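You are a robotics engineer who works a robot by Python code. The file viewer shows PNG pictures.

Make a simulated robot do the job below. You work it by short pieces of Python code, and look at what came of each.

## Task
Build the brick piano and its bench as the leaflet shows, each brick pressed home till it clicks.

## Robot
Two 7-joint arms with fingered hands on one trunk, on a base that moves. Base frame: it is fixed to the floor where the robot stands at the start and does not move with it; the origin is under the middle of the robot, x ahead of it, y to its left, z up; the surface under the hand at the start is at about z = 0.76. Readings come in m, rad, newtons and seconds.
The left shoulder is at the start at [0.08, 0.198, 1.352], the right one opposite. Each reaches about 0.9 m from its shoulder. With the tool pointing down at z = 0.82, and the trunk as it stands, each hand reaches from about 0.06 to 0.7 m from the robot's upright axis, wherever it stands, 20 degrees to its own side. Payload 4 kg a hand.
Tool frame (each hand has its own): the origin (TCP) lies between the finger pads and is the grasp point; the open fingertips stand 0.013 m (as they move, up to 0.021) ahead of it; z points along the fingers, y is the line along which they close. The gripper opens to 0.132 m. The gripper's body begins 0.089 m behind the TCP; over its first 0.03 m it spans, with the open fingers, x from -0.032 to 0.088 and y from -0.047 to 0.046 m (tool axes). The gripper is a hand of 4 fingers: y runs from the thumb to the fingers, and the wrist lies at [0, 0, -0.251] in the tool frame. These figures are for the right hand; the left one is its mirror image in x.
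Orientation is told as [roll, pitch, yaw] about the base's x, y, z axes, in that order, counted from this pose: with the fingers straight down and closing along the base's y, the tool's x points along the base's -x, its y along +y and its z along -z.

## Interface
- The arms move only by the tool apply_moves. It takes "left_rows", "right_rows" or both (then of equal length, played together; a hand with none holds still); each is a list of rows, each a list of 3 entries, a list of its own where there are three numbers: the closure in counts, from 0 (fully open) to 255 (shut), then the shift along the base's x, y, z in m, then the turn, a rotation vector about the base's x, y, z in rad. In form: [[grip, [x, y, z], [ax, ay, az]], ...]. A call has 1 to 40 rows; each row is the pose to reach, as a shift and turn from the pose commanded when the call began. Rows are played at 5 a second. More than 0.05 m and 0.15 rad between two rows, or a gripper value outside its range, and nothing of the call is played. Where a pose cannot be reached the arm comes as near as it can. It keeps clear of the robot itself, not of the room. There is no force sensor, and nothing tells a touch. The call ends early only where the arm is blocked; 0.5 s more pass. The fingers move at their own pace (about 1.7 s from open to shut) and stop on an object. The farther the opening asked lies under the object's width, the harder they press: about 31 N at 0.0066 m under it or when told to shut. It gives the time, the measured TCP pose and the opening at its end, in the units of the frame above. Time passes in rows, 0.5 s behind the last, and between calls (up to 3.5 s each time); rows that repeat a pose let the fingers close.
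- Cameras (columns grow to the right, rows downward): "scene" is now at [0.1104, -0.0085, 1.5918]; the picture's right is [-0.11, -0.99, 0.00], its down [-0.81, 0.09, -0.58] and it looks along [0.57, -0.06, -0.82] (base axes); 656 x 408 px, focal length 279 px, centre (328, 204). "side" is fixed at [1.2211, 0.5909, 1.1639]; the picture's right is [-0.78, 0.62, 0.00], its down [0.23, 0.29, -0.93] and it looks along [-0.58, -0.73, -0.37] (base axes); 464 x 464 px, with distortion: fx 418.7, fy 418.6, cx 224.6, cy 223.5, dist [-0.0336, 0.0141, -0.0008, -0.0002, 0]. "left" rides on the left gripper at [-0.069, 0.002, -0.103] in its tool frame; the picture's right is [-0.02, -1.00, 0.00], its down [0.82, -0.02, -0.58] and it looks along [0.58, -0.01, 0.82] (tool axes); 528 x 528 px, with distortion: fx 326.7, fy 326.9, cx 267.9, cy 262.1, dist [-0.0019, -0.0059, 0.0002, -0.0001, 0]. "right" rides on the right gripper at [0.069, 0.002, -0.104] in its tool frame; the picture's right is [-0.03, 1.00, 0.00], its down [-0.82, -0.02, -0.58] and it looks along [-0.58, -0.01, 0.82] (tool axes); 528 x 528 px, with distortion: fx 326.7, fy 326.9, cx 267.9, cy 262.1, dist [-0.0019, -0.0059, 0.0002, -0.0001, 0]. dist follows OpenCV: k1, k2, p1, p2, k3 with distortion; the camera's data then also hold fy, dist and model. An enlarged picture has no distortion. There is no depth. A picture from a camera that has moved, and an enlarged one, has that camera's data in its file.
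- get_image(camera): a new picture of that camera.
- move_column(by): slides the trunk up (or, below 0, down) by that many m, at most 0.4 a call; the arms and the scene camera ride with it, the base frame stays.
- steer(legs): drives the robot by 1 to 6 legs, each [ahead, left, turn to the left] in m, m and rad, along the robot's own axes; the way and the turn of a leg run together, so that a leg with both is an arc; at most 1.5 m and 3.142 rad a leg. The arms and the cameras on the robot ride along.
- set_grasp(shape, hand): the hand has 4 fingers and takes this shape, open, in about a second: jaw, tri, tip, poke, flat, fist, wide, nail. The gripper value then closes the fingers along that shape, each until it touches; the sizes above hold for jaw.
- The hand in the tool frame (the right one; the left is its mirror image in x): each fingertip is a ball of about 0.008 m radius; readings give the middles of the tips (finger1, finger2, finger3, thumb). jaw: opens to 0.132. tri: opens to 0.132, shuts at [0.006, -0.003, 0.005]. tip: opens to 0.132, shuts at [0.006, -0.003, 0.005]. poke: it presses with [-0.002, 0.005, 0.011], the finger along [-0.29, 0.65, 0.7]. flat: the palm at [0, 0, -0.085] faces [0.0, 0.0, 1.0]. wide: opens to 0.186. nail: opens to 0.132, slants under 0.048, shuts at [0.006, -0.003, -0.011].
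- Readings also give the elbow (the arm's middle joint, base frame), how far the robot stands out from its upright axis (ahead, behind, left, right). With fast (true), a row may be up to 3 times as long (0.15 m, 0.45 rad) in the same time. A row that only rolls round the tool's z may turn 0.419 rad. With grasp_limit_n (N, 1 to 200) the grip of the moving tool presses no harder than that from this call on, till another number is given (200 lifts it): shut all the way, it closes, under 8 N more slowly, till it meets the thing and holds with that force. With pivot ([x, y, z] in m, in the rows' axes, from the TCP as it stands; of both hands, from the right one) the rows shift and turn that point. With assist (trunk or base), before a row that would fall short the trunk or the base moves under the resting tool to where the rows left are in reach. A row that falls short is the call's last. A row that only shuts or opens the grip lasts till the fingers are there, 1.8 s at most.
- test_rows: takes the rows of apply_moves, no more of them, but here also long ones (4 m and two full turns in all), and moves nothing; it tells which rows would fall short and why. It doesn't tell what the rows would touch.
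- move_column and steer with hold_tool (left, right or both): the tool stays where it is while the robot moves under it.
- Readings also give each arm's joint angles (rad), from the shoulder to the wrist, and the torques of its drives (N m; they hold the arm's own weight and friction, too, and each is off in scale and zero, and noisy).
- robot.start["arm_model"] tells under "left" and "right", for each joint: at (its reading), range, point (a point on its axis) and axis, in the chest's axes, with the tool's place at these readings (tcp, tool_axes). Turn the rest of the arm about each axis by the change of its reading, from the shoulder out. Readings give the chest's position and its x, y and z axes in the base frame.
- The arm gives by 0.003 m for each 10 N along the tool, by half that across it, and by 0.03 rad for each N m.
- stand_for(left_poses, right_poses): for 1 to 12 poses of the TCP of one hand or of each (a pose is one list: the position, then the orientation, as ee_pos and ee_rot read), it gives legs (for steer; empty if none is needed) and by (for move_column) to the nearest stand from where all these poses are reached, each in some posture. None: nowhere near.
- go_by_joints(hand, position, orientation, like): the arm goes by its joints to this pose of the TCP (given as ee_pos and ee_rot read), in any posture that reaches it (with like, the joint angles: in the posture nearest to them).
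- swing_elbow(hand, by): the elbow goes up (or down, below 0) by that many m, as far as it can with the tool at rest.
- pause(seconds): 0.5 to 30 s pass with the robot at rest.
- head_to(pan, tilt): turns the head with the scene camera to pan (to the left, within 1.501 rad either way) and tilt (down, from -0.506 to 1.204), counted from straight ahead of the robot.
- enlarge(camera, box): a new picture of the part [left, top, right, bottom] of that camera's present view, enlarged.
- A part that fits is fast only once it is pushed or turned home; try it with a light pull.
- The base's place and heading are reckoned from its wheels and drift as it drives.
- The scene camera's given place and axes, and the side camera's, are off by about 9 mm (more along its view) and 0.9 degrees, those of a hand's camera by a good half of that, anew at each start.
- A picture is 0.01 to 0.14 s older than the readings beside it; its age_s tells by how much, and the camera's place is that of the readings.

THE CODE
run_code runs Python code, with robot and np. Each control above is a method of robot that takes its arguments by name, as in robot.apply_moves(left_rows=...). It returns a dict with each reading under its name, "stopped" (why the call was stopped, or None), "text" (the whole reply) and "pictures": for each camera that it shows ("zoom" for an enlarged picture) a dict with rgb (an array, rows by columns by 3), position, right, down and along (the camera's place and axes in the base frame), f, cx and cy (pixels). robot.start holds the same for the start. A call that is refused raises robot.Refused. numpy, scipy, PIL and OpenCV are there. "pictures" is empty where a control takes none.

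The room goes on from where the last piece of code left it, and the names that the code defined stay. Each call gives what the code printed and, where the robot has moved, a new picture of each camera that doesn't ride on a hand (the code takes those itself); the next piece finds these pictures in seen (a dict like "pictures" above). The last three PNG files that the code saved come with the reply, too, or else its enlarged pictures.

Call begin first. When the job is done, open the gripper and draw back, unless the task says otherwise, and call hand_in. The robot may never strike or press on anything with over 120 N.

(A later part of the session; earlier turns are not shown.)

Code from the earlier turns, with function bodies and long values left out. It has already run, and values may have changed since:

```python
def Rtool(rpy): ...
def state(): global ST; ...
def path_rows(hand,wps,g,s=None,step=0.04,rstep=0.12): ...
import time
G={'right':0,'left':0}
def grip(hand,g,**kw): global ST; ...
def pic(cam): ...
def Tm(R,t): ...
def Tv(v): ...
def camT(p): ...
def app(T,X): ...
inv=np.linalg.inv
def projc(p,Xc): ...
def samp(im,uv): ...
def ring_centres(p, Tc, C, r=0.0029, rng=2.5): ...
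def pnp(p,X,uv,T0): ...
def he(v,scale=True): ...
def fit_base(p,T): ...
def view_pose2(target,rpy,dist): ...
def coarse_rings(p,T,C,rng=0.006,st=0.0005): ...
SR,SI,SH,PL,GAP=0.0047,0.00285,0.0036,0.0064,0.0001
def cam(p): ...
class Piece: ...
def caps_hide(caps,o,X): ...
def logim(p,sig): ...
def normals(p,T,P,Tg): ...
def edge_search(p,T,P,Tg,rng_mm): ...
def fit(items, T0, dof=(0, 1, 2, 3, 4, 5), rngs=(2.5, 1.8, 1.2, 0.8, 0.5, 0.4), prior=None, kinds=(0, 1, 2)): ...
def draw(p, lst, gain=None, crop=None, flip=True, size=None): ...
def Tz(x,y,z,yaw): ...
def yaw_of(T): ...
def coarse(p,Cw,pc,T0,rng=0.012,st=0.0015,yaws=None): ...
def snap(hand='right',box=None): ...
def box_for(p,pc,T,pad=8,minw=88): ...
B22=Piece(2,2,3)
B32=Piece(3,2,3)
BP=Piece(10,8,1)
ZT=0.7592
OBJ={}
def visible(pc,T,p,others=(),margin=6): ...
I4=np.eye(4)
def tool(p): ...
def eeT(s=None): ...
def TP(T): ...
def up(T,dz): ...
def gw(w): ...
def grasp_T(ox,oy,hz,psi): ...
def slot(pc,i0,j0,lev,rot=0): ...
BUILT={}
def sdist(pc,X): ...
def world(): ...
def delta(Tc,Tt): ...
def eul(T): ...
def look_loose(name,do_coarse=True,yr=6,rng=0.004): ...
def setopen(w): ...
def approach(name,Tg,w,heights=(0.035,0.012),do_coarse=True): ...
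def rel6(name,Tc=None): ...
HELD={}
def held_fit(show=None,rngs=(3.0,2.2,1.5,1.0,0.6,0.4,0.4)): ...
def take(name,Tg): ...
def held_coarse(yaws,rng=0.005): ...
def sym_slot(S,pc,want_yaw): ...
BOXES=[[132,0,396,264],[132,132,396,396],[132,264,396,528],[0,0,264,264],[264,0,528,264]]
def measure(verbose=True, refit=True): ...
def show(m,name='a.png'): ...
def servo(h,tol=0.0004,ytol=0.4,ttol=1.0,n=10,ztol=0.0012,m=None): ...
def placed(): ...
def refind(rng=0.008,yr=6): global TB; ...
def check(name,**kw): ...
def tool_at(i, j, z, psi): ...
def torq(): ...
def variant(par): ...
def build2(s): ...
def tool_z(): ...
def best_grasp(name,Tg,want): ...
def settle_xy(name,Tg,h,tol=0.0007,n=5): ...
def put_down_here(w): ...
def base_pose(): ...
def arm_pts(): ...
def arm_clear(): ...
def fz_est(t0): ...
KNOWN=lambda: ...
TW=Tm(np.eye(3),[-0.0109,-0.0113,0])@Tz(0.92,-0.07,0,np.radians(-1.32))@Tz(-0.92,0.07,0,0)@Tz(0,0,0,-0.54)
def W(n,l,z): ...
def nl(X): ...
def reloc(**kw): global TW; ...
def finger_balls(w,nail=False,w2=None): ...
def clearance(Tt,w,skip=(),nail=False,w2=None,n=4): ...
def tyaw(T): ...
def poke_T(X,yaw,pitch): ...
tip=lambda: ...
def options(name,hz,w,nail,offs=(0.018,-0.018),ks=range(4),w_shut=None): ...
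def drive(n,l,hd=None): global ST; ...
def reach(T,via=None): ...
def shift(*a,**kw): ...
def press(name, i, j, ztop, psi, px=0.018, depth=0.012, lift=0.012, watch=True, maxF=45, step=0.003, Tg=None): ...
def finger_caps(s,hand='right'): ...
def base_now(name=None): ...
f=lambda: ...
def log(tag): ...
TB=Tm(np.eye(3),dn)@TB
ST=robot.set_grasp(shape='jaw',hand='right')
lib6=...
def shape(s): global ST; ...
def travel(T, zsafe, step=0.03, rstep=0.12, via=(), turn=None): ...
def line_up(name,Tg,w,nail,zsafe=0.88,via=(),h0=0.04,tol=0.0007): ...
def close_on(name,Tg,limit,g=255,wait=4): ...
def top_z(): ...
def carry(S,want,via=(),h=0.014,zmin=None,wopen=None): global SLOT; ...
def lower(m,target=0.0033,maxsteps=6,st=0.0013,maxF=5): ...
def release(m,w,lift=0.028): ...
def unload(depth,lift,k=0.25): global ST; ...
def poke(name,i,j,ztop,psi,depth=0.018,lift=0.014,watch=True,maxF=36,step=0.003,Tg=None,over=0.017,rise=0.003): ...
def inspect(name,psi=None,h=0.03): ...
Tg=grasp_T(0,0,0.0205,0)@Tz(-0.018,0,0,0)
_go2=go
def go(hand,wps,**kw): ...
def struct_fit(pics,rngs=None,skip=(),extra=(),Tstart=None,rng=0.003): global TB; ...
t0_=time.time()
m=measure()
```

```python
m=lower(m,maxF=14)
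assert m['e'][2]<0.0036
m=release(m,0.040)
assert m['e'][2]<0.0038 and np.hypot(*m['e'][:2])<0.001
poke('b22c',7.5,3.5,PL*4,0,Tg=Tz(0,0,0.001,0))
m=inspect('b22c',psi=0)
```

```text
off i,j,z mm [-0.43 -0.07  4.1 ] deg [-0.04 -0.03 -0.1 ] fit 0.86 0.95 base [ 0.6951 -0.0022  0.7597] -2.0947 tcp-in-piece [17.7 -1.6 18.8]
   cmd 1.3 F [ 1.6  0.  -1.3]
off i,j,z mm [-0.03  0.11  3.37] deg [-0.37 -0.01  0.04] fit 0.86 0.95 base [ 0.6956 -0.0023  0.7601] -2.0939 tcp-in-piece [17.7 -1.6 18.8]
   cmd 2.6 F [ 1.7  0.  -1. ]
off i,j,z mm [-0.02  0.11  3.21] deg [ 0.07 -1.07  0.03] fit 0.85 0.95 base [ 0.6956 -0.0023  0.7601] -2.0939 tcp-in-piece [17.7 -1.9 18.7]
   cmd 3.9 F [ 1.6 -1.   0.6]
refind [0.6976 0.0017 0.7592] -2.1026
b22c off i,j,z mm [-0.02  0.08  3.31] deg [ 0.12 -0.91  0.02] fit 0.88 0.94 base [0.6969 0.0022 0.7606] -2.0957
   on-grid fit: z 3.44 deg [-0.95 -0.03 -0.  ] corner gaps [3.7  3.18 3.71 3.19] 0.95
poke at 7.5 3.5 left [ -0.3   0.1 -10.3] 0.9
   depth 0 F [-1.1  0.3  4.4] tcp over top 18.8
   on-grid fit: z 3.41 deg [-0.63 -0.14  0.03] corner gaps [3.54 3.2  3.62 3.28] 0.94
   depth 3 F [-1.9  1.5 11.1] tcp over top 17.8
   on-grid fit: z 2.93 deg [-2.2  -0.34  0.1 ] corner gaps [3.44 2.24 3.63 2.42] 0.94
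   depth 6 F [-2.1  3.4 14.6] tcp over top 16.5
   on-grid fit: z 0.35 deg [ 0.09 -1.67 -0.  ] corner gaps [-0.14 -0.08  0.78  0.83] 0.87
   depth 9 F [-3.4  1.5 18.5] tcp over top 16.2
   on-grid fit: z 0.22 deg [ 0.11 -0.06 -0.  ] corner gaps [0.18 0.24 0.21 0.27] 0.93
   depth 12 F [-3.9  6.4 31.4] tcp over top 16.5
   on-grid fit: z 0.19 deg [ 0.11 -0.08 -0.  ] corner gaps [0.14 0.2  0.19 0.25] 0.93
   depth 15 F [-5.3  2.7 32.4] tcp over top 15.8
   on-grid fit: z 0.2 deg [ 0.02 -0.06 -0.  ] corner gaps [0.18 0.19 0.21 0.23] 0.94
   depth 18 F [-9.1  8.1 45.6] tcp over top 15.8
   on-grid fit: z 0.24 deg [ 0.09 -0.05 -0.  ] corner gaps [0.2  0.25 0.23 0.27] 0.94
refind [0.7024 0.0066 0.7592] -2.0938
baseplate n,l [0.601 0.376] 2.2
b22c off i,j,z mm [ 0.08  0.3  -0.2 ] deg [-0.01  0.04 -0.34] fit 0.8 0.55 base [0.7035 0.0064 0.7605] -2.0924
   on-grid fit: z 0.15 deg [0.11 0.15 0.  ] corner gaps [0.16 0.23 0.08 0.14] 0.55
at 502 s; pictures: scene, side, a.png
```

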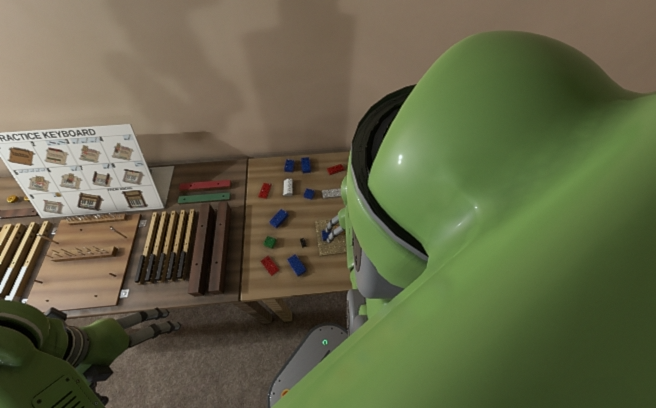

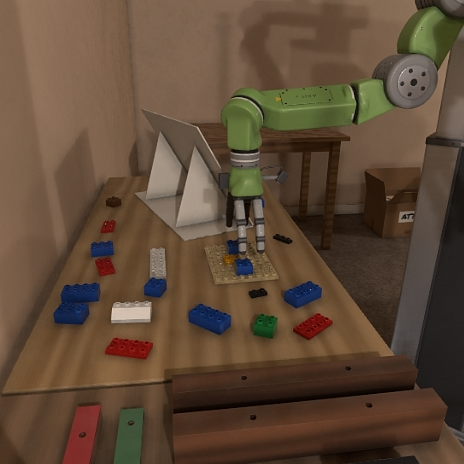

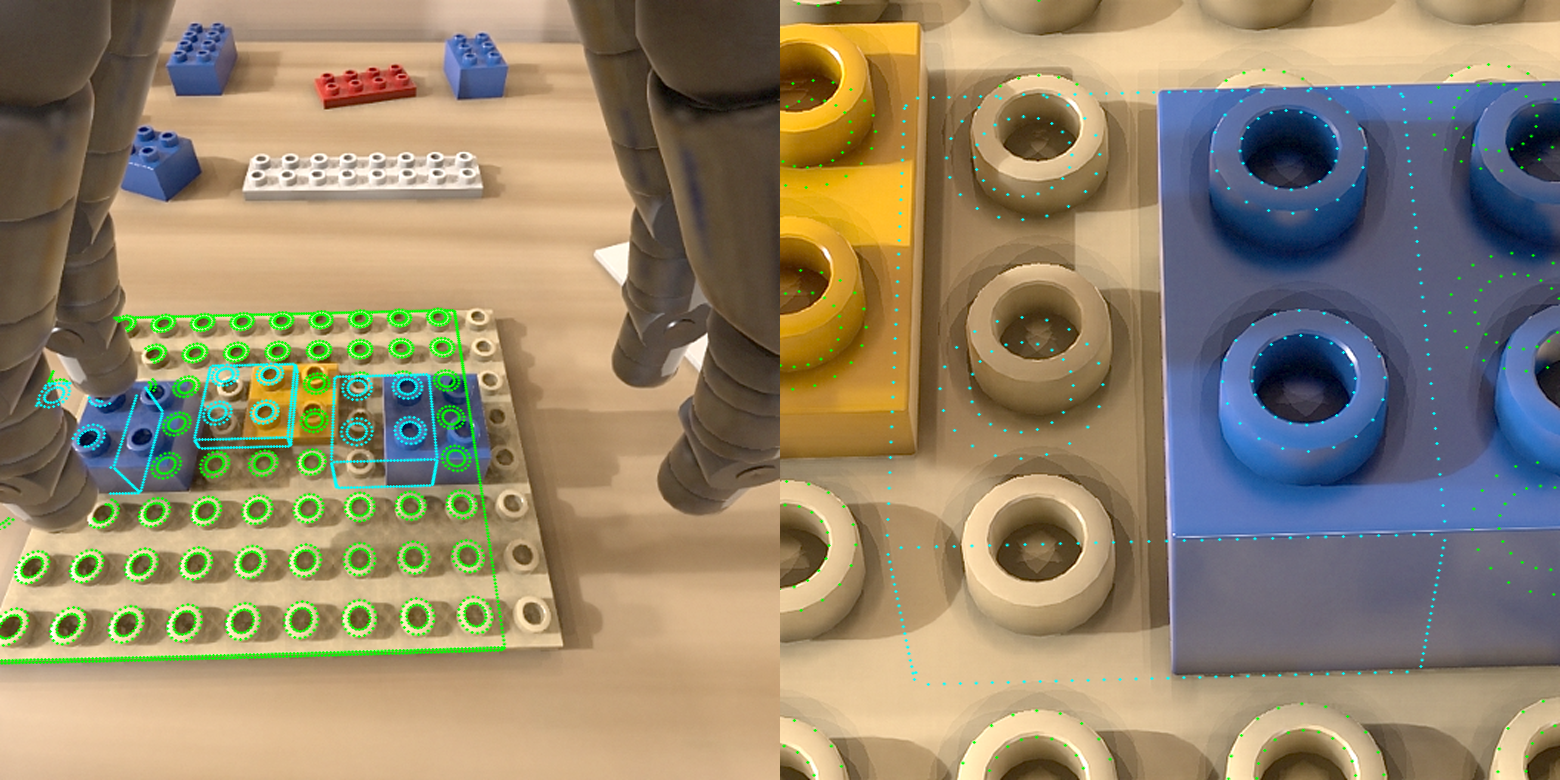

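```python
refind(rng=0.019,yr=2); m=check('b22c',Tg=I4); m=check('orange',Tg=I4); m=check('b22a',Tg=I4); show(m); print(nl(TB[:3,3]))
def unload(depth,lift,k=0.35):
    global ST
    r=eeT()[:3,:3]@np.array([-0.3,0.95,0]); r[2]=0; rows=[]
    if ST['right_shape']!='poke': k=0
    n=int(np.ceil(depth/0.0015))
    for a in range(1,n+1): rows.append([G['right'],(r*k*depth*a/n+[0,0,depth*a/n]).tolist(),[0,0,0]])
    for a in range(1,int(np.ceil(lift/0.003))+1): rows.append([G['right'],(r*k*depth+[0,0,depth+min(lift,a*0.003)]).tolist(),[0,0,0]])
    ST=robot.apply_moves(right_rows=rows+[rows[-1]]); assert not ST['stopped']
src=lib6[lib6.index('def poke('):lib6.index('def inspect')].replace("refind(rng=0.007,yr=3)","refind(rng=0.013,yr=4)").replace("depth=0.018","depth=0.012").replace("maxF=36","maxF=28"); exec(src)
# step 3: grips for the 2x3 bricks
for nm in ('b23a','b23b'):
    print(nm); options(nm,0.021,0.042,False,offs=(0,),ks=(0,2)); options(nm,0.021,0.058,False,ks=(1,3))
for i0 in (1,6):
    S_=slot(B32,i0,5,0); print('slot',i0)
    for k in range(4):
        for px in ((0,) if k%2==0 else (0.018,-0.018)):
          for oy in ((0,) if k%2==0 else (0,-0.006,0.006)):
            Tg=grasp_T(0,oy,0.021,k*np.pi/2)@Tz(-px,0,0,0); Tt=up(TB@S_@Tg,0.003); w=0.032 if k%2==0 else 0.048
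            print(k,px,oy,tyaw(Tt),clearance(Tt,w+0.005,n=2),clearance(Tt,w-0.004 if px>=0 else -0.006,w2=-0.006 if px>0 else w-0.004,n=2))
```

```text
refind [ 0.6955 -0.0076  0.7592] -2.0881
b22c off i,j,z mm [-0.02  0.1   0.05] deg [0.09 0.06 0.01] fit 0.9 0.9 base [ 0.6955 -0.0075  0.7606] -2.0926
   on-grid fit: z 0.15 deg [-0.05 -0.   -0.  ] corner gaps [0.16 0.14 0.17 0.14] 0.91
orange off i,j,z mm [-0.01  0.05  0.11] deg [ 0.14 -0.    0.17] fit 0.89 0.91 base [ 0.6955 -0.0075  0.7606] -2.0925
   on-grid fit: z 0.17 deg [-0.05 -0.11 -0.  ] corner gaps [0.15 0.12 0.21 0.18] 0.91
b22a off i,j,z mm [-0.2   0.19 -0.  ] deg [ 0.14  0.28 -0.19] fit 0.88 0.92 base [ 0.6955 -0.0075  0.7606] -2.0926
   on-grid fit: z 0.27 deg [-0.08 -0.14 -0.  ] corner gaps [0.25 0.2  0.33 0.28] 0.87
[0.603 0.361]
b23a
0 0 -172.0 [('wall', -22.3), ('table', 5.8), ('red2', 8.7), ('red1', 66.4)] 
2 0 8.0 [('table', 5.8), ('red2', 8.7), ('wall', 10.5), ('red1', 66.4)] 
1 0.018 -82.0 [('wall', 1.1), ('table', 5.8), ('red2', 41.1), ('white', 56.0)] 
1 -0.018 -82.0 [('table', 5.8), ('wall', 6.1), ('red2', 16.6), ('white', 50.0)] 
3 0.018 98.0 [('table', 5.8), ('wall', 6.1), ('red2', 16.6), ('white', 50.0)] 
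3 -0.018 98.0 [('wall', 1.1), ('table', 5.8), ('red2', 41.1), ('white', 56.0)] 
b23b
0 0 168.5 [('wall', -37.2), ('b24a', 0.3), ('table', 5.8), ('slope', 40.4)] 
2 0 -11.5 [('wall', -4.2), ('b24a', 0.3), ('table', 5.8), ('slope', 40.4)] 
1 0.018 -101.5 [('wall', -7.9), ('b24a', -2.7), ('table', 5.8), ('slope', 13.4)] 
1 -0.018 -101.5 [('wall', -15.1), ('table', 5.8), ('slope', 13.4), ('b24a', 33.2)] 
3 0.018 78.5 [('wall', -15.1), ('table', 5.8), ('slope', 13.4), ('b24a', 33.2)] 
3 -0.018 78.5 [('wall', -7.9), ('b24a', -2.7), ('table', 5.8), ('slope', 13.4)] 
slot 1
0 0 0 -87.7 [('b22a', -10.2), ('orange', 3.6)] [('b22a', -10.0), ('orange', 3.6)]
1 0.018 0 2.3 [('orange', -0.3), ('base', 4.4)] [('orange', -0.9), ('base', 4.3)]
1 0.018 -0.006 2.3 [('orange', -2.1), ('base', 4.3)] [('orange', -2.1), ('b22a', 4.0)]
1 0.018 0.006 2.3 [('orange', 3.6), ('base', 4.3)] [('orange', 3.6), ('base', 4.3)]
1 -0.018 0 2.3 [('orange', -0.3), ('b22a', 2.8)] [('b22a', -10.4), ('orange', -0.9)]
1 -0.018 -0.006 2.3 [('orange', -2.1), ('b22a', 2.7)] [('b22a', -10.3), ('orange', -2.1)]
1 -0.018 0.006 2.3 [('orange', -1.9), ('b22a', 2.8)] [('b22a', -10.4), ('orange', 3.6)]
2 0 0 92.3 [('b22a', -10.2), ('orange', 3.6)] [('b22a', -10.0), ('orange', 3.6)]
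3 0.018 0 -177.7 [('orange', -0.3), ('b22a', 2.8)] [('b22a', -10.4), ('orange', -0.9)]
3 0.018 -0.006 -177.7 [('orange', -2.1), ('b22a', 2.7)] [('b22a', -10.3), ('orange', -2.1)]
3 0.018 0.006 -177.7 [('orange', -1.9), ('b22a', 2.8)] [('b22a', -10.4), ('orange', 3.6)]
3 -0.018 0 -177.7 [('orange', -0.3), ('base', 4.4)] [('orange', -0.9), ('base', 4.3)]
3 -0.018 -0.006 -177.7 [('orange', -2.1), ('base', 4.3)] [('orange', -2.1), ('b22a', 4.0)]
3 -0.018 0.006 -177.7 [('orange', 3.6), ('base', 4.3)] [('orange', 3.6), ('base', 4.3)]
slot 6
0 0 0 -87.7 [('b22c', -10.3), ('orange', 3.6)] [('b22c', -10.0), ('orange', 3.6)]
1 0.018 0 2.3 [('orange', -0.3), ('base', 4.4)] [('orange', -0.9), ('base', 4.3)]
1 0.018 -0.006 2.3 [('orange', -2.1), ('base', 4.3)] [('orange', -2.1), ('b22c', 4.0)]
1 0.018 0.006 2.3 [('orange', 3.6), ('base', 4.3)] [('orange', 3.6), ('base', 4.3)]
1 -0.018 0 2.3 [('orange', -0.3), ('b22c', 2.7)] [('b22c', -10.4), ('orange', -0.9)]
1 -0.018 -0.006 2.3 [('orange', -2.1), ('b22c', 2.8)] [('b22c', -10.3), ('orange', -2.1)]
1 -0.018 0.006 2.3 [('orange', -1.9), ('b22c', 2.7)] [('b22c', -10.4), ('orange', 3.6)]
2 0 0 92.3 [('b22c', -10.3), ('orange', 3.6)] [('b22c', -10.0), ('orange', 3.6)]
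3 0.018 0 -177.7 [('orange', -0.3), ('b22c', 2.7)] [('b22c', -10.4), ('orange', -0.9)]
3 0.018 -0.006 -177.7 [('orange', -2.1), ('b22c', 2.8)] [('b22c', -10.3), ('orange', -2.1)]
3 0.018 0.006 -177.7 [('orange', -1.9), ('b22c', 2.7)] [('b22c', -10.4), ('orange', 3.6)]
3 -0.018 0 -177.7 [('orange', -0.3), ('base', 4.4)] [('orange', -0.9), ('base', 4.3)]
3 -0.018 -0.006 -177.7 [('orange', -2.1), ('base', 4.3)] [('orange', -2.1), ('b22c', 4.0)]
3 -0.018 0.006 -177.7 [('orange', 3.6), ('base', 4.3)] [('orange', 3.6), ('base', 4.3)]
at 502 s; pictures: a.png
```

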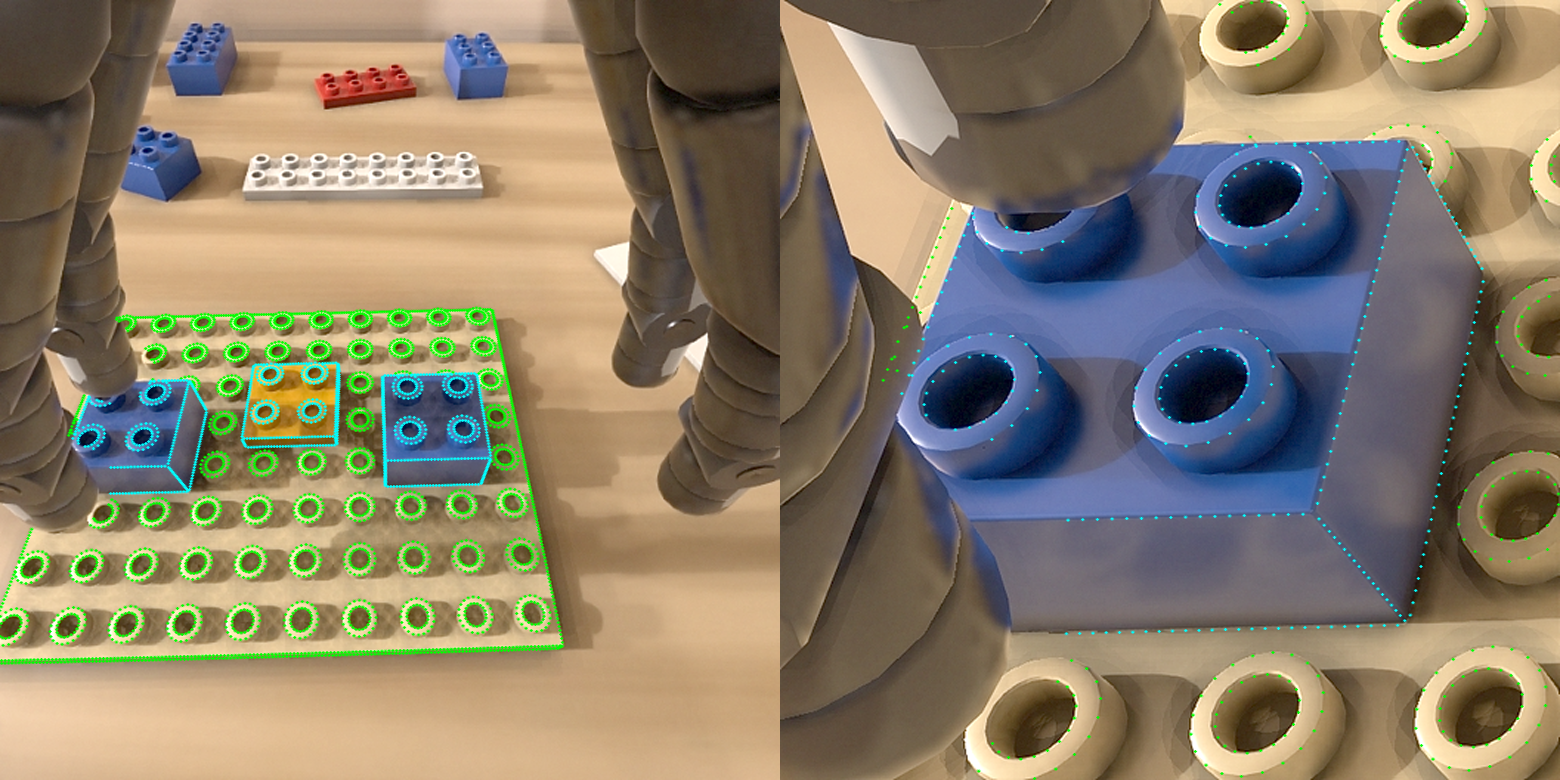

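```python
travel(Tm(Rtool([0,0,yaw_of(TW)]),W(0.70,0.37,0.87)),0.87)
drive(0.215,0.43); state(); reloc(); arm_clear()
ST=robot.move_column(by=-0.03); print(ST['chest position'])
Tg=grasp_T(0,0,0.0215,3*np.pi/2)@Tz(-0.023,0,0,0)
print(tyaw(OBJ['b23a'][1]@Tg),clearance(OBJ['b23a'][1]@Tg,0.056,skip=['b23a']),reach(OBJ['b23a'][1]@Tg))
setopen(0.056)
```

```text
base at [0.214 0.43 ] 0.241 stopped None
reloc mm [-1.5 -1.9  0. ] deg -0.05 {'n': 3371, 'inl': 0.26, 'med': 0.311} ['b23a', 'red2', 'b24a', 'b23b', 'slope', 'b22b', 'white']
arm axis to leaflet 0.185 seg 4 pts(n,l,z) [[0.413, 0.352, 1.42], [0.365, 0.349, 1.259], [0.485, 0.355, 1.136], [0.792, 0.371, 1.123]]
[0.4056, 0.2565, 1.3911]
98.0 [('table', 6.3), ('wall', 7.2), ('red2', 14.9), ('white', 50.4)] every row is in reach
at 511 s; pictures: scene, side, r.png
```

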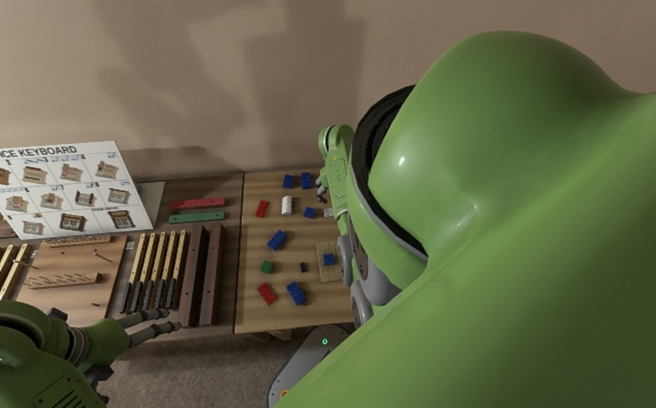

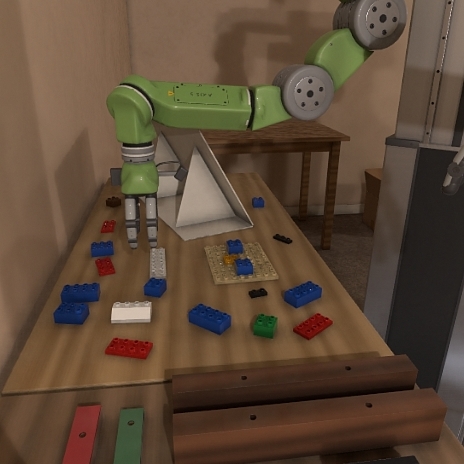

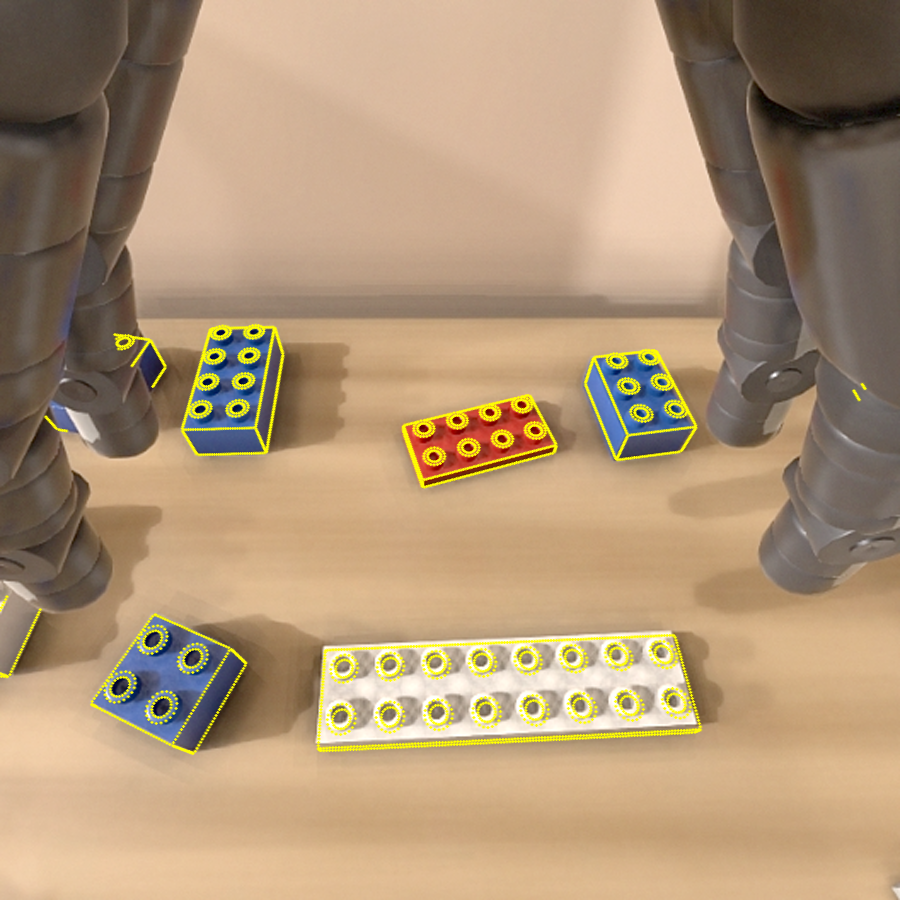

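```python
for w in (0.056,0.045,0.038,0.03,0.0): print(w,clearance(OBJ['b23a'][1]@Tg,0.05,w2=w,skip=['b23a'],n=3))
travel(Tm(Rtool([0,0,yaw_of(TW)+1.6]),W(0.83,0.32,0.85)),0.85)
line_up('b23a',Tg,0.056,False,zsafe=0.84)
close_on('b23a',Tg,10,g=gw(0.039))
```

```text
0.056 [('table', 6.3), ('wall', 8.5), ('red2', 14.9)]
0.045 [('table', 6.3), ('wall', 8.5), ('red2', 10.2)]
0.038 [('table', 6.3), ('red2', 7.4), ('wall', 8.5)]
0.03 [('red2', 4.7), ('table', 6.3), ('wall', 8.5)]
0.0 [('red2', -0.1), ('table', 6.3), ('wall', 8.5)]
b23a [ 0.8966 -0.2365  0.7593] 2.7221 {'n': 483, 'inl': 0.95, 'med': 0.056}
b23a [ 0.897  -0.2372  0.7594] 2.7197 {'n': 483, 'inl': 0.97, 'med': 0.039}
arm axis to leaflet 0.133 seg 4 pts(n,l,z) [[0.414, 0.351, 1.391], [0.455, 0.346, 1.228], [0.603, 0.329, 1.141], [0.894, 0.296, 1.051]]
clearance [('table', 6.5), ('wall', 8.8), ('red2', 14.2), ('white', 49.3)]
b23a [ 0.8964 -0.2383  0.7595] 2.7219 {'n': 483, 'inl': 0.98, 'med': 0.033}
left [ 0.1 -0.1  0.5] [-1. -2. -2.]
b23a [ 0.896  -0.2371  0.7598] 2.7224 {'n': 483, 'inl': 0.94, 'med': 0.069}
at grasp [0.5 0.4 0.3]
shut 0.0361 [[0.0173, 0.03, 0.0054], [-0.0183, 0.0164, 0.0032], [-0.0178, -0.0171, 0.0032], [0.0176, -0.0279, 0.0058]]
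held: tool in piece mm [ -1.96 -22.91  20.65] deg [  0.32   0.05 -90.07] {'n': 455, 'inl': 0.97, 'med': 0.026} w 0.0361
held: tool in piece mm [ -1.79 -22.93  20.7 ] deg [  0.37   0.25 -90.06] {'n': 462, 'inl': 0.97, 'med': 0.026} w 0.0387
held: tool in piece mm [ -1.69 -22.95  20.59] deg [  0.49   0.44 -90.07] {'n': 454, 'inl': 0.98, 'med': 0.025} w 0.0405
held: tool in piece mm [ -1.69 -22.96  20.69] deg [  0.61   0.65 -90.06] {'n': 457, 'inl': 0.97, 'med': 0.019} w 0.0391
held: tool in piece mm [ -1.58 -22.99  20.5 ] deg [  0.23   0.91 -90.05] {'n': 456, 'inl': 0.96, 'med': 0.02} w 0.0391
underside over table mm 12.5
at 531 s; pictures: scene, side, a.png
```

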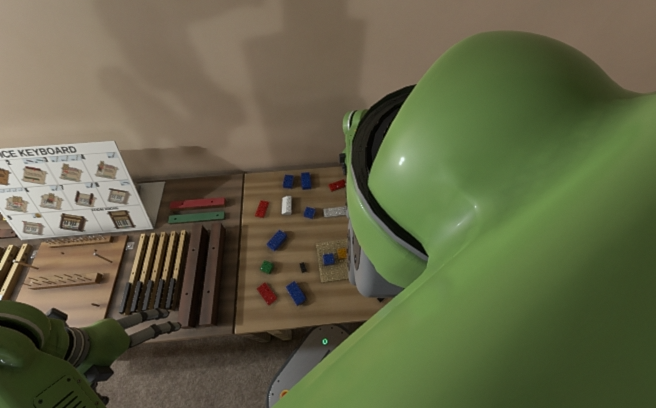

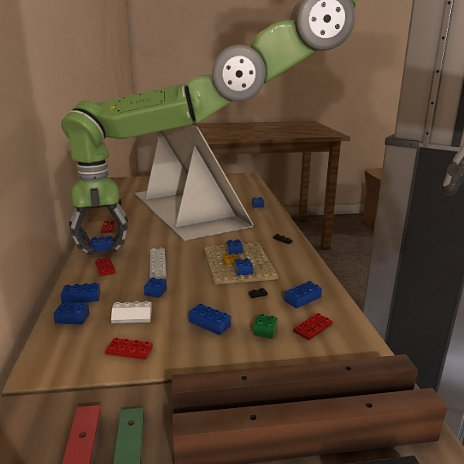

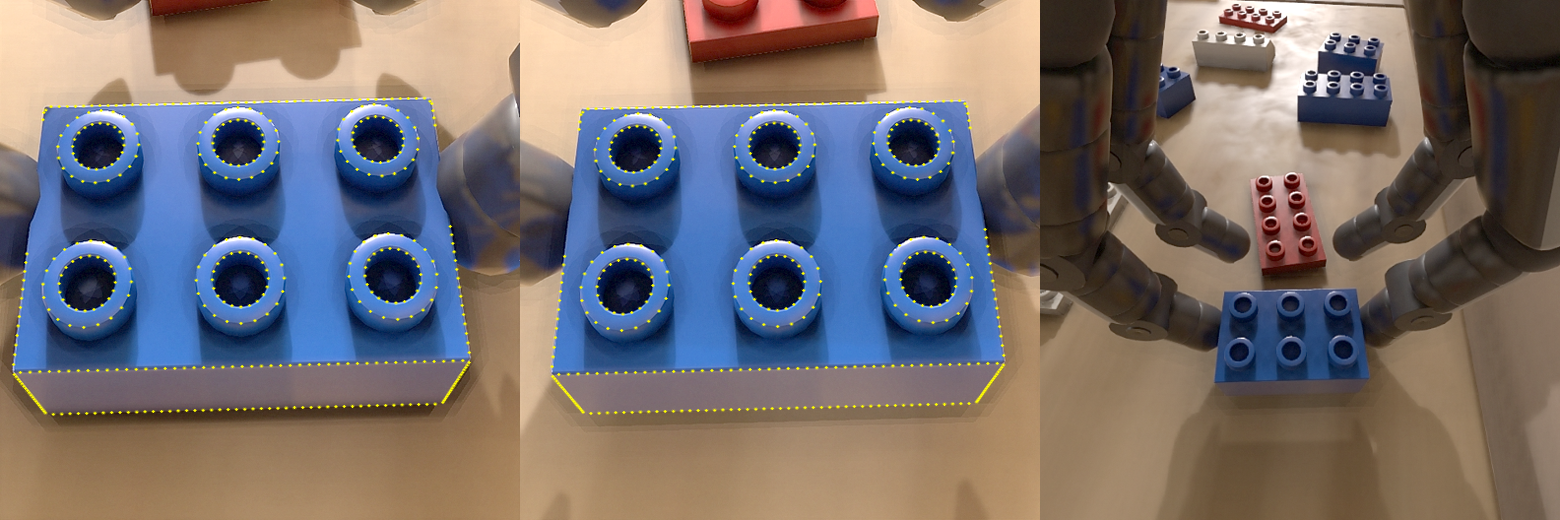

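```python
shift([0,0,0.012],step=0.004); grip('right',255,grasp_limit_n=10); state(); state(); p,z=held_fit()
shift([0,0,0.02],step=0.008); shift(TW[:3,:3]@[-0.06,0.04,0.01],step=0.015); p,z=held_fit()
travel(Tm(Rtool([0,0,yaw_of(TW)]),W(0.78,0.38,0.85)),0,step=0.02,rstep=0.09)
drive(0.125,0.43); state(); reloc(); p,z=held_fit()
ST=robot.move_column(by=0.025,hold_tool='right')
m=carry(slot(B32,1,5,0),0,wopen=0.054,h=0.028)
```

```text
held: tool in piece mm [ -1.51 -22.99  20.09] deg [  0.4    1.21 -90.05] {'n': 455, 'inl': 0.97, 'med': 0.019} w 0.0354
held: tool in piece mm [ -1.48 -22.97  20.16] deg [  0.43   1.15 -90.02] {'n': 455, 'inl': 0.96, 'med': 0.025} w 0.0354
base at [0.124 0.422] 0.241 stopped None
reloc mm [-0.7  1.8  0. ] deg -0.26 {'n': 3264, 'inl': 0.29, 'med': 0.26} ['red2', 'b24a', 'b22b', 'white', 'base', 'b22a', 'orange', 'b22c']
held: tool in piece mm [ -0.46 -22.98  20.09] deg [ -0.68   1.24 -89.95] {'n': 455, 'inl': 0.92, 'med': 0.034} w 0.0354
place yaw 2.3
held: tool in piece mm [ -0.48 -23.    20.06] deg [ -0.93   1.16 -90.  ] {'n': 455, 'inl': 0.94, 'med': 0.021} w 0.0354
refind [ 0.6957 -0.0078  0.7592] -2.085
off i,j,z mm [-0.29 -0.54 35.94] deg [ 0.07  0.28 -0.56] fit 0.84 0.94 base [ 0.6959 -0.0071  0.7603] -2.0913 tcp-in-piece [ -0.5 -23.   20.1]
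clearance held [('orange', 3.8), ('base', 4.4), ('b22a', 13.7), ('table', 14.8)] open [('orange', 4.0), ('base', 4.3), ('table', 14.4), ('b22a', 15.7)]
off i,j,z mm [ 0.29 -0.35 28.2 ] deg [-0.2  -0.14  0.14] fit 0.83 0.94 base [ 0.696  -0.0071  0.7601] -2.0929 tcp-in-piece [ -0.5 -23.   20.1]
at 549 s; pictures: scene, side, r.png, a.png
```

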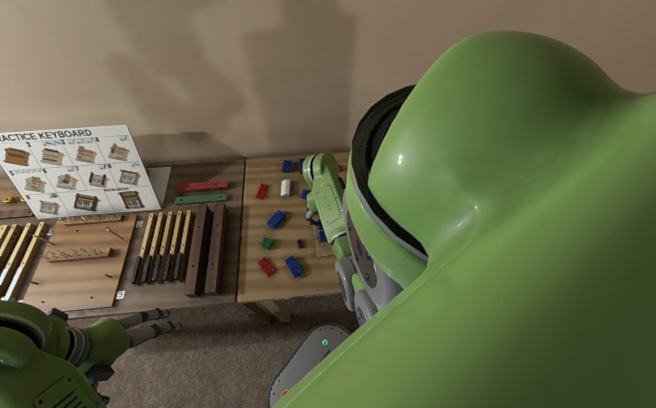

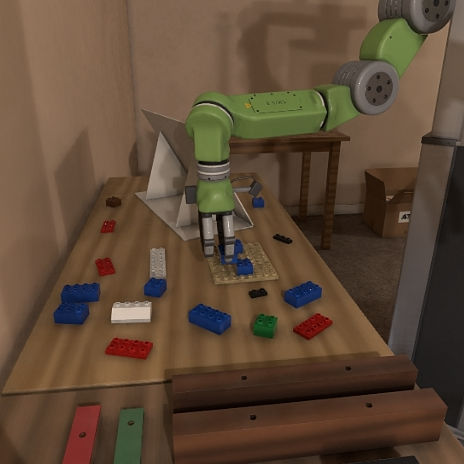

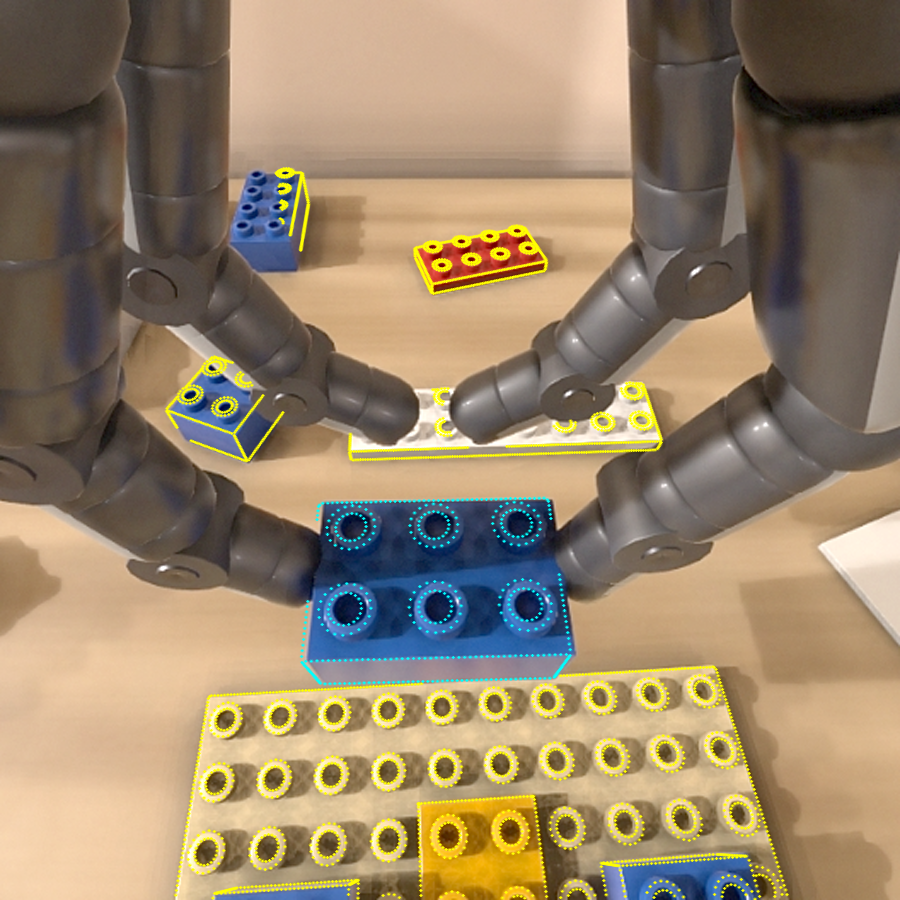

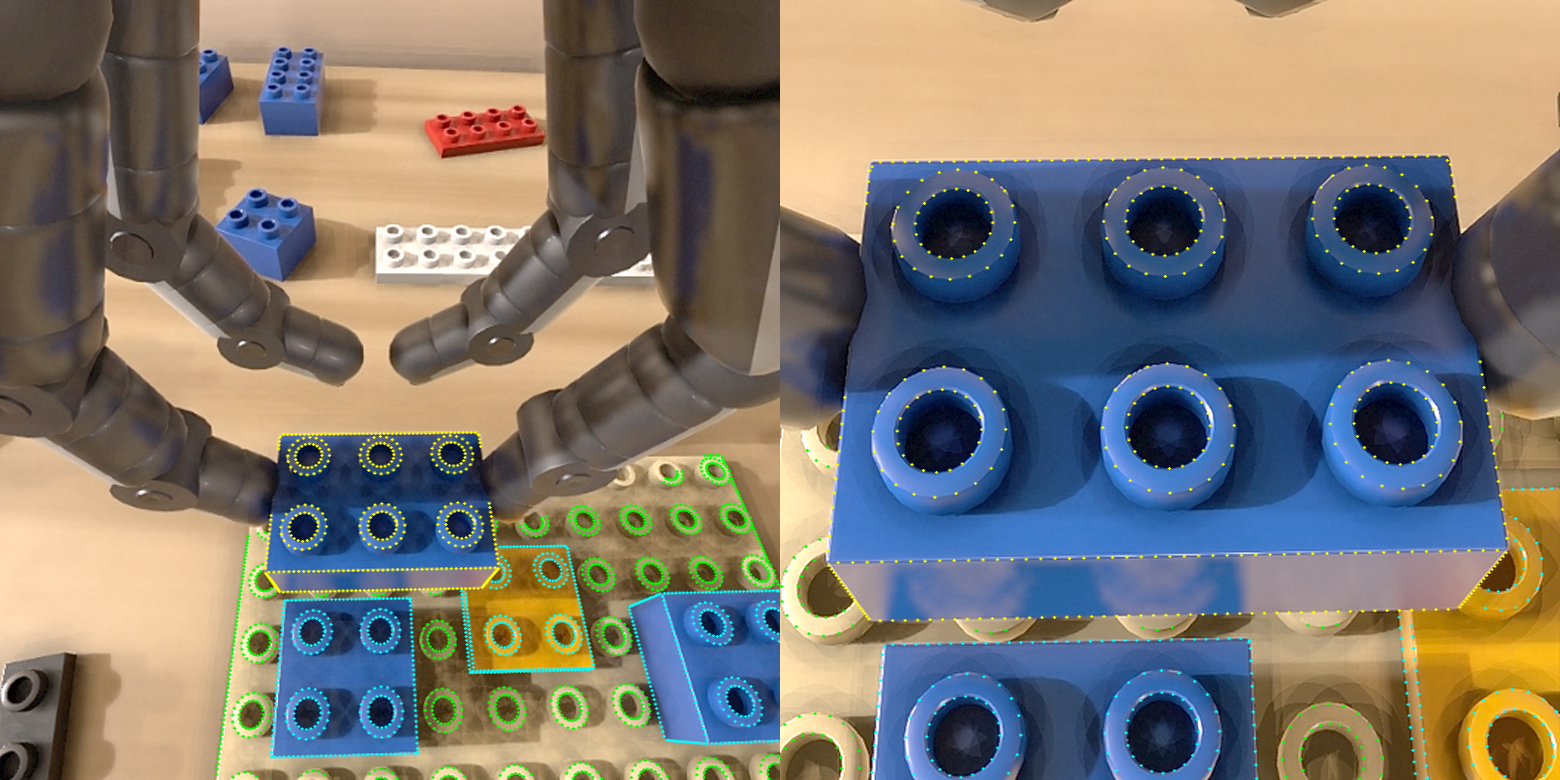

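```python
def servo(h,off=(0,0),tol=0.0005,ytol=0.4,ttol=1.0,n=8,ztol=0.001,m=None):
    for k in range(n):
        if m is None or k>0: m=measure()
        e=m['e']-[*off,h]; er=m['er'].copy()
        assert min(m['qs']['inl'],m['qh']['inl'])>0.55,'poor fit'
        okr=abs(np.degrees(er[2]))<ytol; okt=np.degrees(np.hypot(*er[:2]))<ttol
        if np.hypot(*e[:2])<tol and abs(e[2])<ztol and okr and okt: return m
        if okt: er[:2]=0
        if abs(np.degrees(er[2]))<ytol/2: er[2]=0
        R=m['T'][:3,:3]; g=np.where(np.abs(e)>0.0015,1.0,0.6)
        if abs(e[2])<ztol/2: e[2]=0
        shift(-R@(e*g),-R@er,step=0.004,hold=2,pivot=(m['Th'][:3,3]-m['Tw'][:3,3]).tolist())
    return measure()
m=servo(0.022,(-0.0015,0.0025),tol=0.001,ztol=0.002,m=m)
m=servo(0.010,(-0.0015,0.002),tol=0.001,ztol=0.002,m=m)
m=servo(0.0056,(-0.001,0.001),tol=0.001,m=m)
m=servo(0.0054,(0,0),tol=0.0006,m=m,n=5)
m=lower(m,maxF=14,target=0.0035); show(m)
```

```text
off i,j,z mm [-1.02  2.16 21.98] deg [-0.24 -0.25  0.2 ] fit 0.81 0.94 base [ 0.6948 -0.0063  0.7597] -2.092 tcp-in-piece [ -0.7 -23.   20.1]
off i,j,z mm [-1.41  2.34  9.78] deg [-0.24 -0.26  0.22] fit 0.86 0.92 base [ 0.6972 -0.0066  0.7601] -2.0914 tcp-in-piece [ -0.7 -23.   20.1]
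off i,j,z mm [-1.46  1.96  5.7 ] deg [-0.26 -0.26  0.18] fit 0.84 0.92 base [ 0.6959 -0.0065  0.7599] -2.0926 tcp-in-piece [ -0.7 -23.   20.1]
off i,j,z mm [-1.04  0.73  6.08] deg [-0.21 -0.21  0.19] fit 0.85 0.92 base [ 0.6952 -0.0066  0.7594] -2.0923 tcp-in-piece [ -0.7 -23.   20.1]
off i,j,z mm [-0.47  0.56  5.29] deg [-0.24 -0.29  0.17] fit 0.85 0.93 base [ 0.6957 -0.007   0.7596] -2.0928 tcp-in-piece [ -0.7 -23.   20.2]
off i,j,z mm [0.11 0.33 5.58] deg [-0.25 -0.34  0.17] fit 0.85 0.93 base [ 0.6957 -0.007   0.7596] -2.0929 tcp-in-piece [ -0.7 -23.   20.1]
off i,j,z mm [0.42 0.09 4.82] deg [-0.42 -0.26  0.14] fit 0.86 0.94 base [ 0.6954 -0.0067  0.7592] -2.0921 tcp-in-piece [ -0.7 -23.   20.2]
   cmd 1.3 F [-0.2  0.   0.2]
off i,j,z mm [0.05 0.1  3.64] deg [-0.4  -0.34  0.04] fit 0.85 0.94 base [ 0.6953 -0.0084  0.7593] -2.0902 tcp-in-piece [ -0.7 -23.   20.2]
   cmd 2.6 F [-1.  -0.3  1.2]
off i,j,z mm [0.04 0.09 3.24] deg [-0.89 -0.3  -0.04] fit 0.85 0.96 base [ 0.6954 -0.0073  0.7602] -2.0904 tcp-in-piece [ -0.6 -23.   19.9]
   cmd 3.9 F [-2.2  0.2  5.4]
at 557 s; pictures: scene, side, a.png
```

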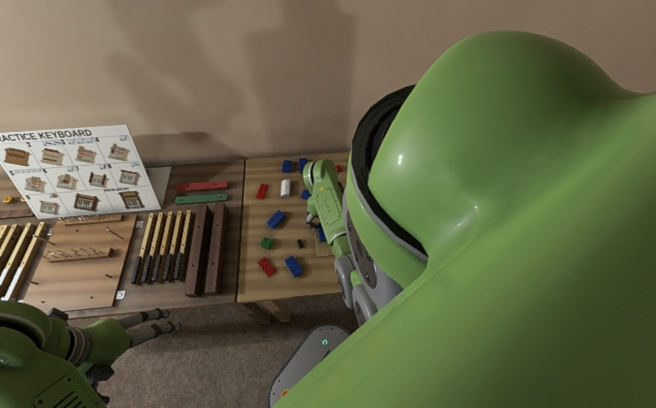

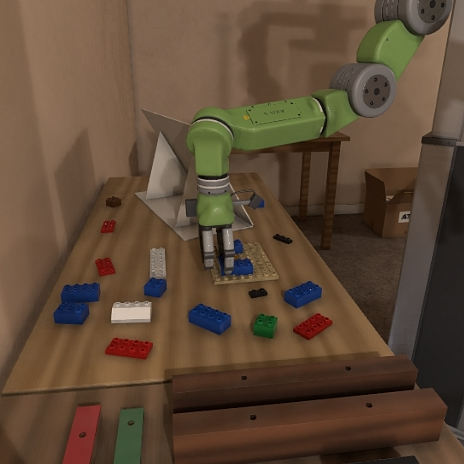

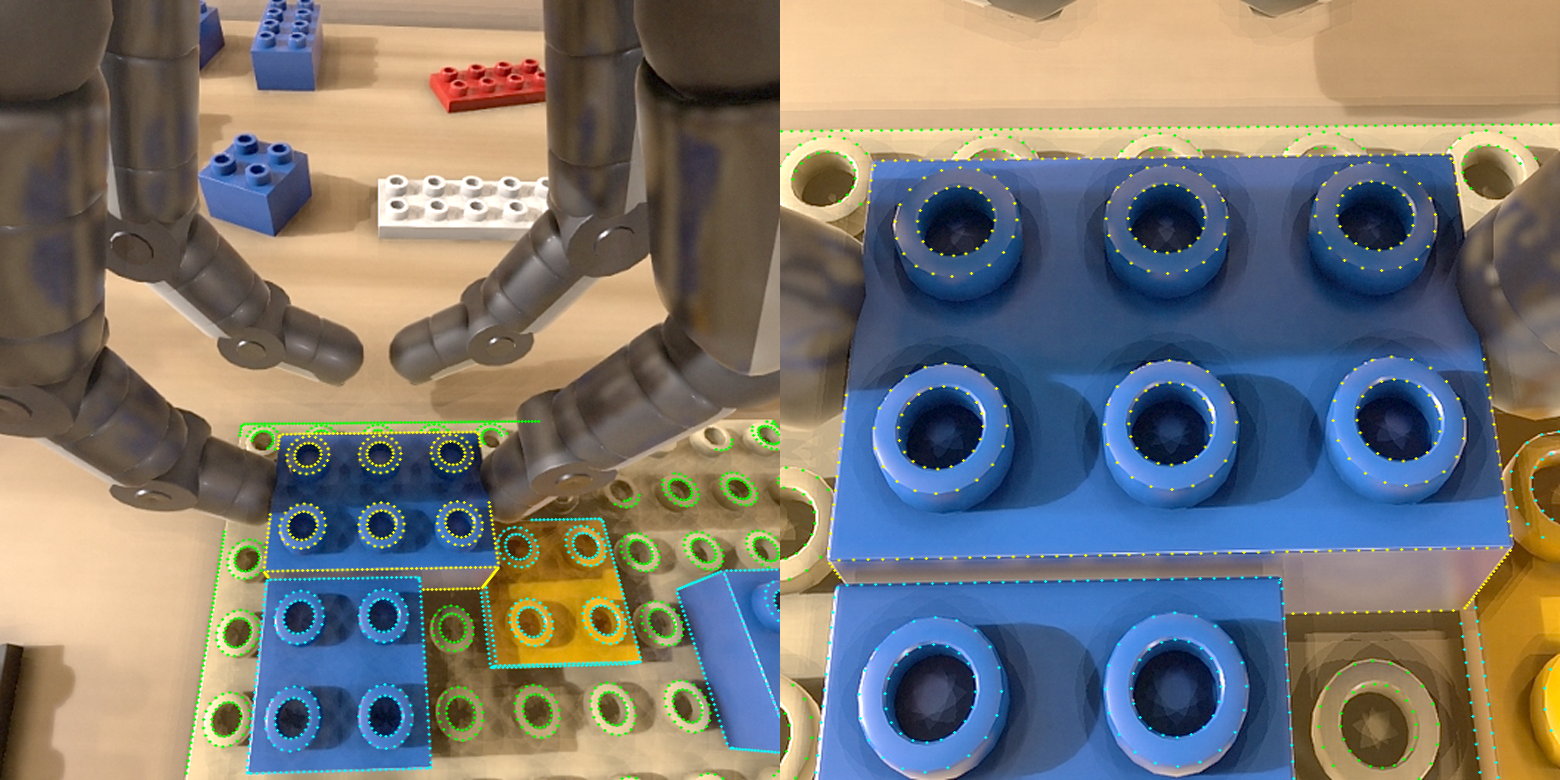

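```python
m=release(m,0.054)
assert m['e'][2]<0.0038 and np.hypot(*m['e'][:2])<0.001
def press4(name,i,j,ztop,psi,depth=0.014,lift=0.012,maxF=38,step=0.003,rise=0.003,px=0,extra=1,Tg=None):
    f=lambda: tool_at(i,j,ztop+0.020,psi)@Tz(-px,0,0,0)
    if ST['right_shape']!='jaw' or G['right']!=255:
        if eeT()[2,3]<ZT+ztop+0.04: shift([0,0,ZT+ztop+0.04-eeT()[2,3]],step=0.01)
        shape('jaw'); grip('right',255,grasp_limit_n=200); state()
    d,rv=delta(eeT(),up(f(),0.016))
    if np.linalg.norm(d[:2])>0.004 or np.linalg.norm(rv)>0.05:
        T1=f(); T1[2,3]=max(eeT()[2,3],T1[2,3]+0.012); travel(T1,0,step=0.02)
    c=clearance(f(),-0.006,skip=[name]); print('press clearance',c)
    shift(*delta(eeT(),up(f(),0.004+rise)),step=0.008)
    for k in range(4):
        p=snap(); T,q=struct_fit([snap(box=b) for b in BOXES[:3]],skip=[name],extra=[(BUILT[name][0],TB@BUILT[name][1])]); d,rv=delta(tool(p),f())
        assert q['inl']>0.6,q
        if np.hypot(*d[:2])<0.0008: break
        shift([d[0]*.8,d[1]*.8,0],hold=2)
    print('press at',i,j,'left',(d*1000).round(1),q['inl'])
    t0=torq(); shift([0,0,d[2]+rise],step=0.002); tot=-rise; home=0
    while tot<depth-1e-6:
        shift([0,0,-step],step=0.0015); tot+=step; F=fz_est(t0)
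        print('   depth',round(tot*1000),'F',F,'tcp over top',round((ST['right_ee_pos'][2]-ZT-ztop)*1000,1))
        m=check(name,verbose=False,Tg=Tg)
        if m['gaps'].max()<0.00055: home+=1
        if F[2]>maxF or home>extra: break
    unload(max(tot,0.002),lift); refind(rng=0.013,yr=4); print('baseplate n,l',nl(TB[:3,3]),round(np.degrees(yaw_of(TB)-yaw_of(TW))+90,1))
press4('b23a',2,5.5,PL*4,-np.pi/2,depth=0.018)
m=inspect('b23a',psi=-0.6)
```

```text
refind [ 0.6954 -0.0053  0.7592] -2.0861
b23a off i,j,z mm [0.02 0.07 3.32] deg [-0.81 -0.27  0.  ] fit 0.87 0.94 base [ 0.6959 -0.0054  0.7588] -2.0883
   on-grid fit: z 3.4 deg [ 0.94  0.22 -0.  ] corner gaps [3.23 3.75 3.05 3.56] 0.95
press clearance [('b22a', 9.2), ('orange', 14.6), ('base', 19.5), ('table', 30.4)]
press at 2 5.5 left [-0.3 -0.1 -6.2] 0.83
   depth 0 F [-3.7  4.8 13.6] tcp over top 20.3
   on-grid fit: z 3.19 deg [ 0.99 -0.2  -0.  ] corner gaps [2.83 3.37 3.   3.54] 0.95
   depth 3 F [-3.2 -0.  12.4] tcp over top 20.6
   on-grid fit: z 2.78 deg [ 2.47  0.01 -0.  ] corner gaps [2.11 3.47 2.1  3.45] 0.92
   depth 6 F [-5.3 -0.9 18.6] tcp over top 18.6
   on-grid fit: z 9.27 deg [1.73 4.67 0.14] corner gaps [10.73 11.68  6.86  7.81] 0.48
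   depth 9 F [-3.3  0.9 23.8] tcp over top 18.2
   on-grid fit: z 9.88 deg [1.45 4.78 0.14] corner gaps [11.46 12.25  7.5   8.29] 0.38
   depth 12 F [-4.1 -0.3 25.6] tcp over top 17.0
   on-grid fit: z 0.83 deg [ 2.9  -0.44  0.  ] corner gaps [-0.14  1.45  0.22  1.81] 0.85
   depth 15 F [-5.4  1.2 29.5] tcp over top 17.3
   on-grid fit: z -0.09 deg [ 0.21 -0.52 -0.  ] corner gaps [-0.37 -0.25  0.06  0.18] 0.93
   depth 18 F [-7.3 -0.9 34.7] tcp over top 17.0
   on-grid fit: z -0.04 deg [ 0.15 -0.42 -0.  ] corner gaps [-0.25 -0.17  0.09  0.18] 0.92
refind [ 0.6936 -0.007   0.7592] -2.0939
baseplate n,l [0.603 0.361] 2.5
b23a off i,j,z mm [ 0.08  0.06 -0.06] deg [-0.17 -0.09  0.13] fit 0.85 0.98 base [ 0.6948 -0.0063  0.7605] -2.0888
   on-grid fit: z 0.06 deg [ 0.17  0.01 -0.  ] corner gaps [0.01 0.11 0.01 0.1 ] 0.96
at 585 s; pictures: scene, side, a.png
```

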